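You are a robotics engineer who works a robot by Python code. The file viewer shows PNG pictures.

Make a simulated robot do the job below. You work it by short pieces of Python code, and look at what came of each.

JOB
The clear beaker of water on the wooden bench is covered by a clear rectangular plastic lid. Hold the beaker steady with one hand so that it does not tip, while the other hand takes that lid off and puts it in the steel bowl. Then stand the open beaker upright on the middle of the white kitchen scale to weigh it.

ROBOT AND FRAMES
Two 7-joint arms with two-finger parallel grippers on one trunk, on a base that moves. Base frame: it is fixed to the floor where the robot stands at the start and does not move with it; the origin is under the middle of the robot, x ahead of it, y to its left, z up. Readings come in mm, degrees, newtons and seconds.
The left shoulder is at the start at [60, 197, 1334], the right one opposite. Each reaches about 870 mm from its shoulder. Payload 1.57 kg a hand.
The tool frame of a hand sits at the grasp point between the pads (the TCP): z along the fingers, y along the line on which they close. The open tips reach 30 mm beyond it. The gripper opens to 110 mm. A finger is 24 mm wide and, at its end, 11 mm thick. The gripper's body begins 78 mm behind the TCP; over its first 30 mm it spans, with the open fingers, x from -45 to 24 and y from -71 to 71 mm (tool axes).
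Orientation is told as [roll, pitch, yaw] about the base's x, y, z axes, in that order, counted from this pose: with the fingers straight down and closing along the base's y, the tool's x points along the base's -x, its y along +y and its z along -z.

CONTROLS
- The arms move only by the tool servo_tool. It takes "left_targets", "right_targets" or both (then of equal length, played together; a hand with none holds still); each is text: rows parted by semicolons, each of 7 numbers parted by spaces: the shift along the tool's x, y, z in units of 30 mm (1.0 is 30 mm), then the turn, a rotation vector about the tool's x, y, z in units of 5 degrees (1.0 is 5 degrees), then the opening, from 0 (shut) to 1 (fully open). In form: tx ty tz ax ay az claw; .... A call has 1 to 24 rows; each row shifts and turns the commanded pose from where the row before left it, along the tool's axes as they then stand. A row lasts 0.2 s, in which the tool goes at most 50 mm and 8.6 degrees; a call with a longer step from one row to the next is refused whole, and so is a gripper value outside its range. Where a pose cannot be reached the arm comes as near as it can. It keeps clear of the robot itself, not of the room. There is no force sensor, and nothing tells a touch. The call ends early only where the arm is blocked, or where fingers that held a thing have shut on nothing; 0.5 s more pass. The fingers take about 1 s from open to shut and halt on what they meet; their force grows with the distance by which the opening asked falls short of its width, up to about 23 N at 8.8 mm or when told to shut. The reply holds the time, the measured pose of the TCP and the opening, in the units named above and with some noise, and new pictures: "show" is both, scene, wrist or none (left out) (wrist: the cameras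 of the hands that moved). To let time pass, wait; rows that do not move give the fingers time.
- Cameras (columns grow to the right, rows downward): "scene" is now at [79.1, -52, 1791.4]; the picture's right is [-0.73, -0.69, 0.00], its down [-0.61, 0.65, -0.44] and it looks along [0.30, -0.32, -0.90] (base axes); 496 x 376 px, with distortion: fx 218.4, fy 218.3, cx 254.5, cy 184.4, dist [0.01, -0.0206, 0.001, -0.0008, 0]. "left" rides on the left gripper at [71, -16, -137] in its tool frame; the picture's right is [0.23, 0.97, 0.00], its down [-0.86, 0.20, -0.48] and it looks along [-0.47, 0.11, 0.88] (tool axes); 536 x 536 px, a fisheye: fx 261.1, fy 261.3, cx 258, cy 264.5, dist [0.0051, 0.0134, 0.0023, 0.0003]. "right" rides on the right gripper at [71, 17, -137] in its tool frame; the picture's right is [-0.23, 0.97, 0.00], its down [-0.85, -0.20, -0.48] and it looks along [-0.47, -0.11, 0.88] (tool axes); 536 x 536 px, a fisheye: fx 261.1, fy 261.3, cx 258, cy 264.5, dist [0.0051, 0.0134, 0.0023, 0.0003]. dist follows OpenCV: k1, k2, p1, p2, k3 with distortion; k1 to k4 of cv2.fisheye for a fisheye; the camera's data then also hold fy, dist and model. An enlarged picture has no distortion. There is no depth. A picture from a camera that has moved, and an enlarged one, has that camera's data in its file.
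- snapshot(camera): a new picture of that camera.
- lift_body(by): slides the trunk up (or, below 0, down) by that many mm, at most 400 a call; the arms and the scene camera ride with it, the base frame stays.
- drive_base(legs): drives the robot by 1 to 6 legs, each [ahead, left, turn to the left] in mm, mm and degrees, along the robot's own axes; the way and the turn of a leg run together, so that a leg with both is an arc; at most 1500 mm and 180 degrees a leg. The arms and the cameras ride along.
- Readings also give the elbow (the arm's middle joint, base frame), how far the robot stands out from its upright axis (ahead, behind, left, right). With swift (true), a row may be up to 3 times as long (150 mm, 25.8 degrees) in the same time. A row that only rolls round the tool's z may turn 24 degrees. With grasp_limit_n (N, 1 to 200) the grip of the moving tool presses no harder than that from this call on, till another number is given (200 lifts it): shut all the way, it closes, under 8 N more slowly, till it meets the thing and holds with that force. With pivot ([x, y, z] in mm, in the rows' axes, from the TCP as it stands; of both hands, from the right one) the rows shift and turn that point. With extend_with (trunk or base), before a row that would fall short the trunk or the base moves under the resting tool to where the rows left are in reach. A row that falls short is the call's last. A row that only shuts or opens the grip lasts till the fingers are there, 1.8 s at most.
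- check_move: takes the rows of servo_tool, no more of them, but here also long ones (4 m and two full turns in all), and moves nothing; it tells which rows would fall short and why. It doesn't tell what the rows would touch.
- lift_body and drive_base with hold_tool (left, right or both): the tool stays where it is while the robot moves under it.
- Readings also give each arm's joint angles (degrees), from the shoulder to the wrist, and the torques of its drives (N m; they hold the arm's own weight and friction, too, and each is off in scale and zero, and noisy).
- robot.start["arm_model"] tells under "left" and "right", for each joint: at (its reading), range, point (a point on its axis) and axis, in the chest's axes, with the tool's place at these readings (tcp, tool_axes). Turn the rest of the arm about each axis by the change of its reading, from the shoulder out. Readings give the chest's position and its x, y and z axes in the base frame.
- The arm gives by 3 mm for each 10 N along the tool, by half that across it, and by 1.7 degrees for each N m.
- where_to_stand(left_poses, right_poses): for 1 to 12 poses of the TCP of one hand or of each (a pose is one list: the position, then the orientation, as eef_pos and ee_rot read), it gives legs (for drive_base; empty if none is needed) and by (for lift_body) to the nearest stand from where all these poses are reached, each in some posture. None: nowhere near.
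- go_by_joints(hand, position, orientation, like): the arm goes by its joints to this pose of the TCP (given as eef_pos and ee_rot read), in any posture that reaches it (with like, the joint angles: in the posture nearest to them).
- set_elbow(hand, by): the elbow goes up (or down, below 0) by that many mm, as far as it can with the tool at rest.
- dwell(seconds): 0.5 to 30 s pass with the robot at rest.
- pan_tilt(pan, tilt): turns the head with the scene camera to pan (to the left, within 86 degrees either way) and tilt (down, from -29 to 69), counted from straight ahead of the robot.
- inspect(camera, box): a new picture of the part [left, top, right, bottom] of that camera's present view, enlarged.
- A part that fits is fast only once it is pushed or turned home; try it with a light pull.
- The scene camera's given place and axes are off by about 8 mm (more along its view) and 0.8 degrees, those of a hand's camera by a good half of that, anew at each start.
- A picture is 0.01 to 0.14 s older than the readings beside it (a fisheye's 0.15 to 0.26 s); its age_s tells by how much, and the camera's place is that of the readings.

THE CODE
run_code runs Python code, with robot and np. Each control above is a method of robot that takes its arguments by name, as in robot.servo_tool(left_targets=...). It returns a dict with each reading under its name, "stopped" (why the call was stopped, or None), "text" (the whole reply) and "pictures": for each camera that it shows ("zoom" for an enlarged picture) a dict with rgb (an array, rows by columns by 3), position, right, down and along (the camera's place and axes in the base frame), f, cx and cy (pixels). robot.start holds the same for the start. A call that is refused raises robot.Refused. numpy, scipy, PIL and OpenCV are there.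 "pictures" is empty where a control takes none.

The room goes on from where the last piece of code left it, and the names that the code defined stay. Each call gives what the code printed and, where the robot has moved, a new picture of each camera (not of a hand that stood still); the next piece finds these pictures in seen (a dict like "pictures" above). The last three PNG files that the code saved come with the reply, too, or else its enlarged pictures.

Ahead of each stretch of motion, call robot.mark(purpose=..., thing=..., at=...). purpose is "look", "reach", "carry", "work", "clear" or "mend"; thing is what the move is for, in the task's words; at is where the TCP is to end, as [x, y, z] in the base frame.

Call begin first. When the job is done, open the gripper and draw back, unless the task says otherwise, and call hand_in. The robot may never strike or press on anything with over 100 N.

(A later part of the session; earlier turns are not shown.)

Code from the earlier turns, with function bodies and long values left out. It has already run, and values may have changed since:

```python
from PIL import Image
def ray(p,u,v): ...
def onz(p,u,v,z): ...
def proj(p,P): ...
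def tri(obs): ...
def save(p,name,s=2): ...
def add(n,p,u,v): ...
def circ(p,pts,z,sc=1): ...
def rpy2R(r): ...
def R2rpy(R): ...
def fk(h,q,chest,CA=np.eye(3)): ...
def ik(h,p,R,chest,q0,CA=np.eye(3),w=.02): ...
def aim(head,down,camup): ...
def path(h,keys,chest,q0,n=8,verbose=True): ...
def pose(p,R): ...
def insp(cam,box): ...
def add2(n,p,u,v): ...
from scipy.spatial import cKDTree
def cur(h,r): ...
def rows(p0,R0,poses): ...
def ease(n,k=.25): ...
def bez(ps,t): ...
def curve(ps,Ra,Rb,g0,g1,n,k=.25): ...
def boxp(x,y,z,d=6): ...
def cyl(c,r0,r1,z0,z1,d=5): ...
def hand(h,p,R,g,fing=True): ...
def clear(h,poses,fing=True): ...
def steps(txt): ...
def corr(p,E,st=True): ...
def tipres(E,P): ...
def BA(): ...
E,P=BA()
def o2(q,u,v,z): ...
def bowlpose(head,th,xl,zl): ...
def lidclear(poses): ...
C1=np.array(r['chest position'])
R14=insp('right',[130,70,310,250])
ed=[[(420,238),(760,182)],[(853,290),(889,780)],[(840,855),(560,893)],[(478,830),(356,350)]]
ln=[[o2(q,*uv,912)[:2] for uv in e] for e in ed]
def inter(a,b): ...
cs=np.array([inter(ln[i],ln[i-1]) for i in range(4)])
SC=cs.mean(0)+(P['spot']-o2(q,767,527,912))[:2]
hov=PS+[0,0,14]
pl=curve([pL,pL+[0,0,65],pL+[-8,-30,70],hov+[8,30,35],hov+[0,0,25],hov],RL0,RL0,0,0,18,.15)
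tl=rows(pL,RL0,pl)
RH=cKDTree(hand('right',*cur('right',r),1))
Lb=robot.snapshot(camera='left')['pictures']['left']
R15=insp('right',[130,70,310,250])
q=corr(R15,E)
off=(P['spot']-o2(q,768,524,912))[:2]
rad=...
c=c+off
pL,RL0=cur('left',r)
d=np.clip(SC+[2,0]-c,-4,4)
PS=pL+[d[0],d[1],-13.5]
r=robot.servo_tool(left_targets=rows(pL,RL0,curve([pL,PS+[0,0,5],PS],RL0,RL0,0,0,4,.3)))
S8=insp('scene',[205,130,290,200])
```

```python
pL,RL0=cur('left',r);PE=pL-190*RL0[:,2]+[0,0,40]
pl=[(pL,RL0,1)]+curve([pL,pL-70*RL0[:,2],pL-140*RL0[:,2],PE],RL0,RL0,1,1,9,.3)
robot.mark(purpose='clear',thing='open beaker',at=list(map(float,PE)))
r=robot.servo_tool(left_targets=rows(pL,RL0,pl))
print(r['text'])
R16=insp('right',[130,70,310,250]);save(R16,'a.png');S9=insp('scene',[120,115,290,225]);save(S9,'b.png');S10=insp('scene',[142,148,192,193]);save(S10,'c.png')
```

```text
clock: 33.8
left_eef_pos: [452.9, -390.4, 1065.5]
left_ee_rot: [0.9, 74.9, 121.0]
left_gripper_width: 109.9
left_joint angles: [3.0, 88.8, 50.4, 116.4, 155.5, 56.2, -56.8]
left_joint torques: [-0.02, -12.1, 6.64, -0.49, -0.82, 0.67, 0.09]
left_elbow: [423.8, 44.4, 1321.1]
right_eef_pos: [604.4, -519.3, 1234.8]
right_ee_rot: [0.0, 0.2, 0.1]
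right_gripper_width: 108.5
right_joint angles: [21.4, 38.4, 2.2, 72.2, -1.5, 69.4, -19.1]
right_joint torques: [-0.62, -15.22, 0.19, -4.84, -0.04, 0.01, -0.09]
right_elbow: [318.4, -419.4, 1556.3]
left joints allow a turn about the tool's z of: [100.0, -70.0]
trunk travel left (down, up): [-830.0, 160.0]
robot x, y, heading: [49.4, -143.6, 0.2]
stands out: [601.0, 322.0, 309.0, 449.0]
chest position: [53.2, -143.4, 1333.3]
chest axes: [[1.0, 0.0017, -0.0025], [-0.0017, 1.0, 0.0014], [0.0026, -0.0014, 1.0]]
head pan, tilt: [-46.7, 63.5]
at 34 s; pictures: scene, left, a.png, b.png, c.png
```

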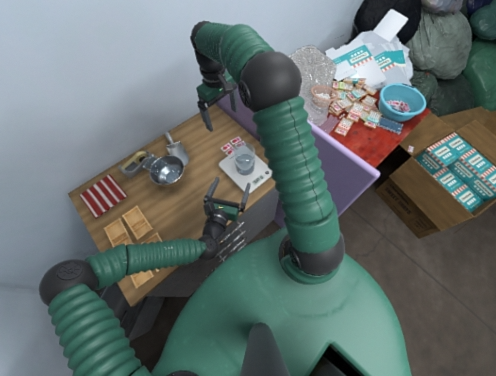

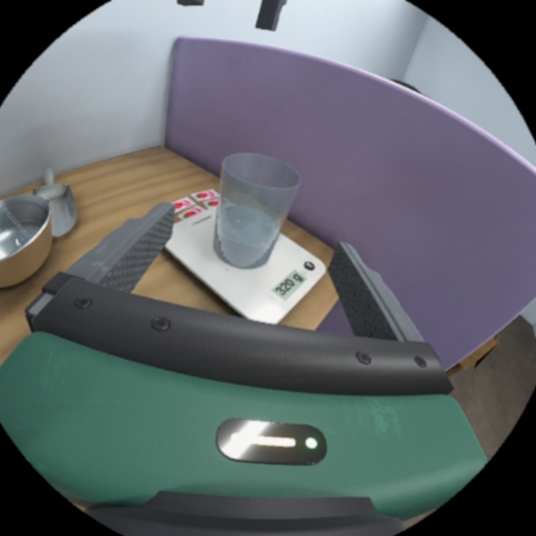

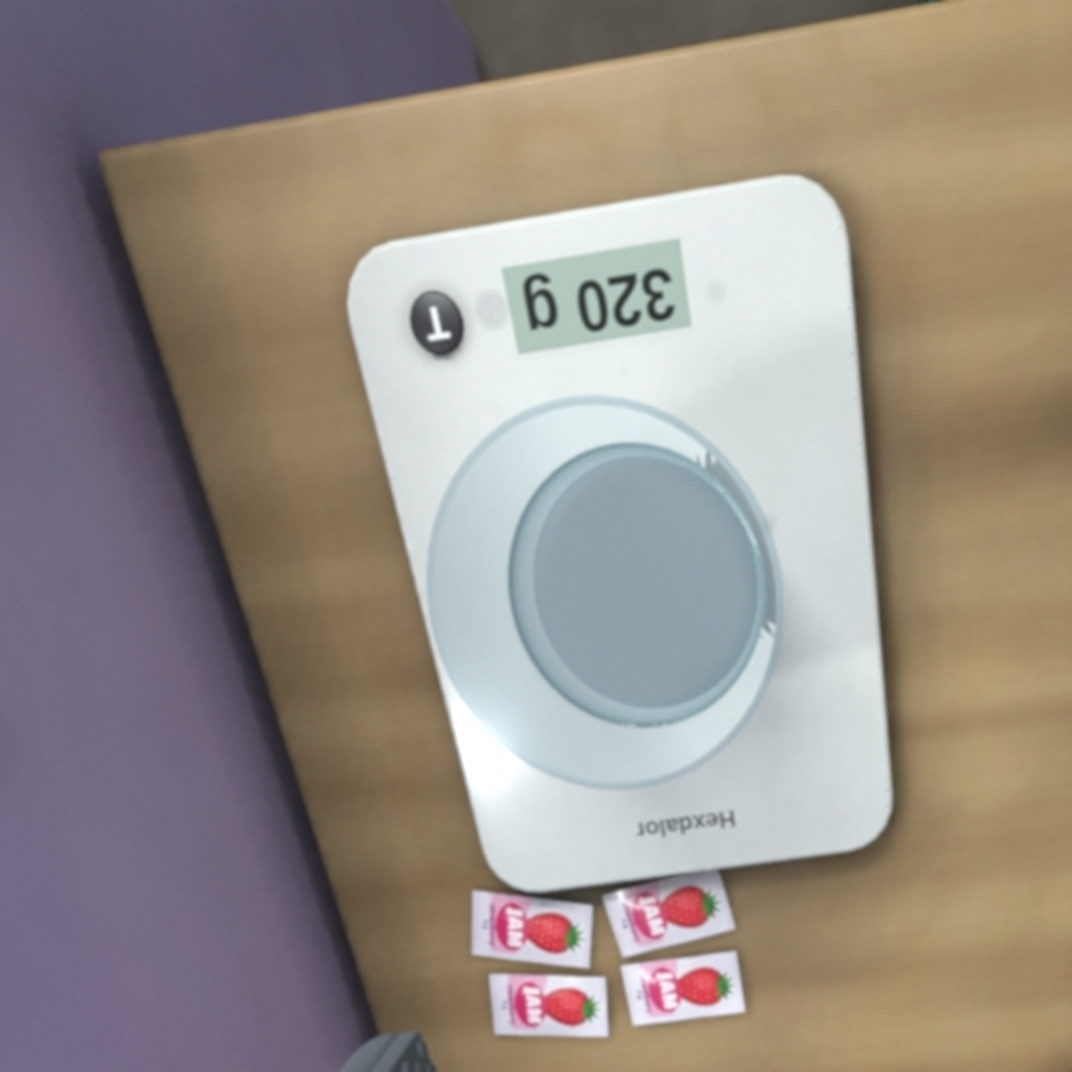

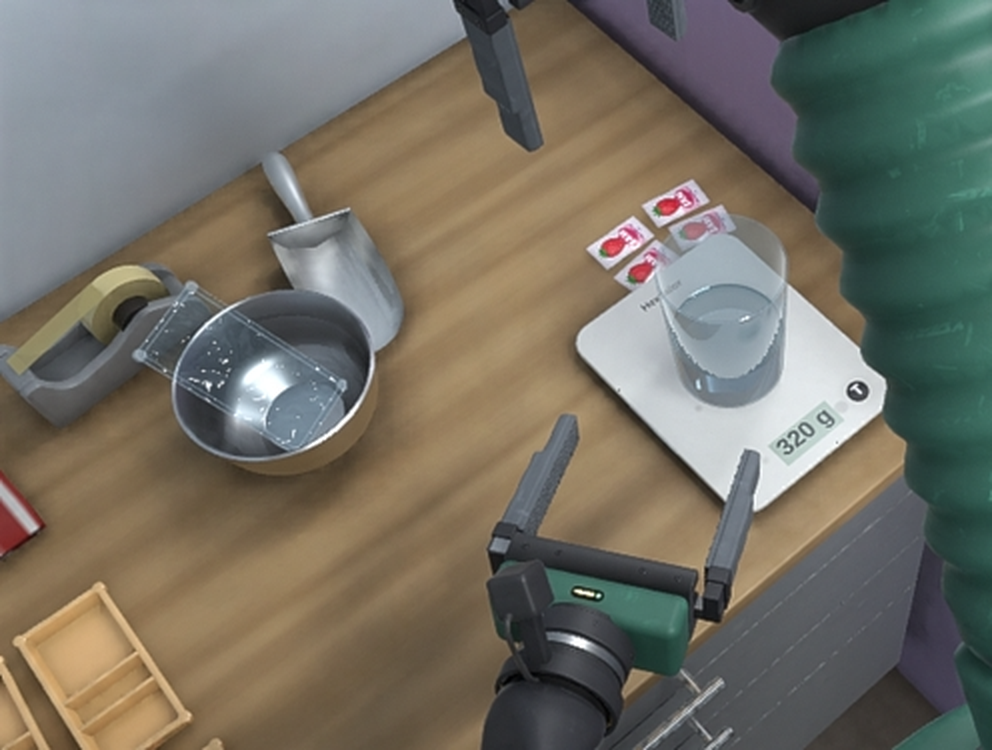

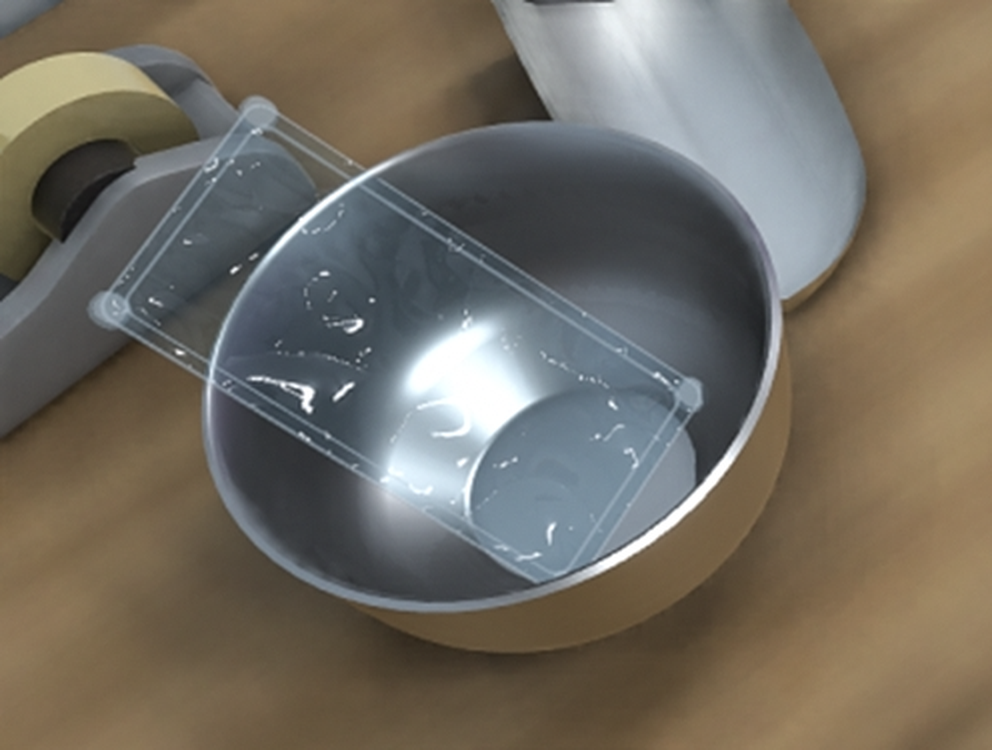

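```python
q=corr(R16,E);off=(P['d1']-o2(q,692,326,912))[:2]
c,rad,e=circ(R16,[(430,585),(462,470),(530,413),(595,399),(680,425),(750,500),(779,595),(755,700),(695,765),(620,785),(525,760),(460,690)],1040,2)
print(c+off,rad,e,SC,np.linalg.norm(c+off-SC))
```

```text
[ 542.1 -551.9] 47.4 0.2 [ 540.2 -552.1] 1.9270143055841151
at 34 s; pictures: none, as the robot has not moved
```

Request:
hand_in()

```text
Handed in.
```

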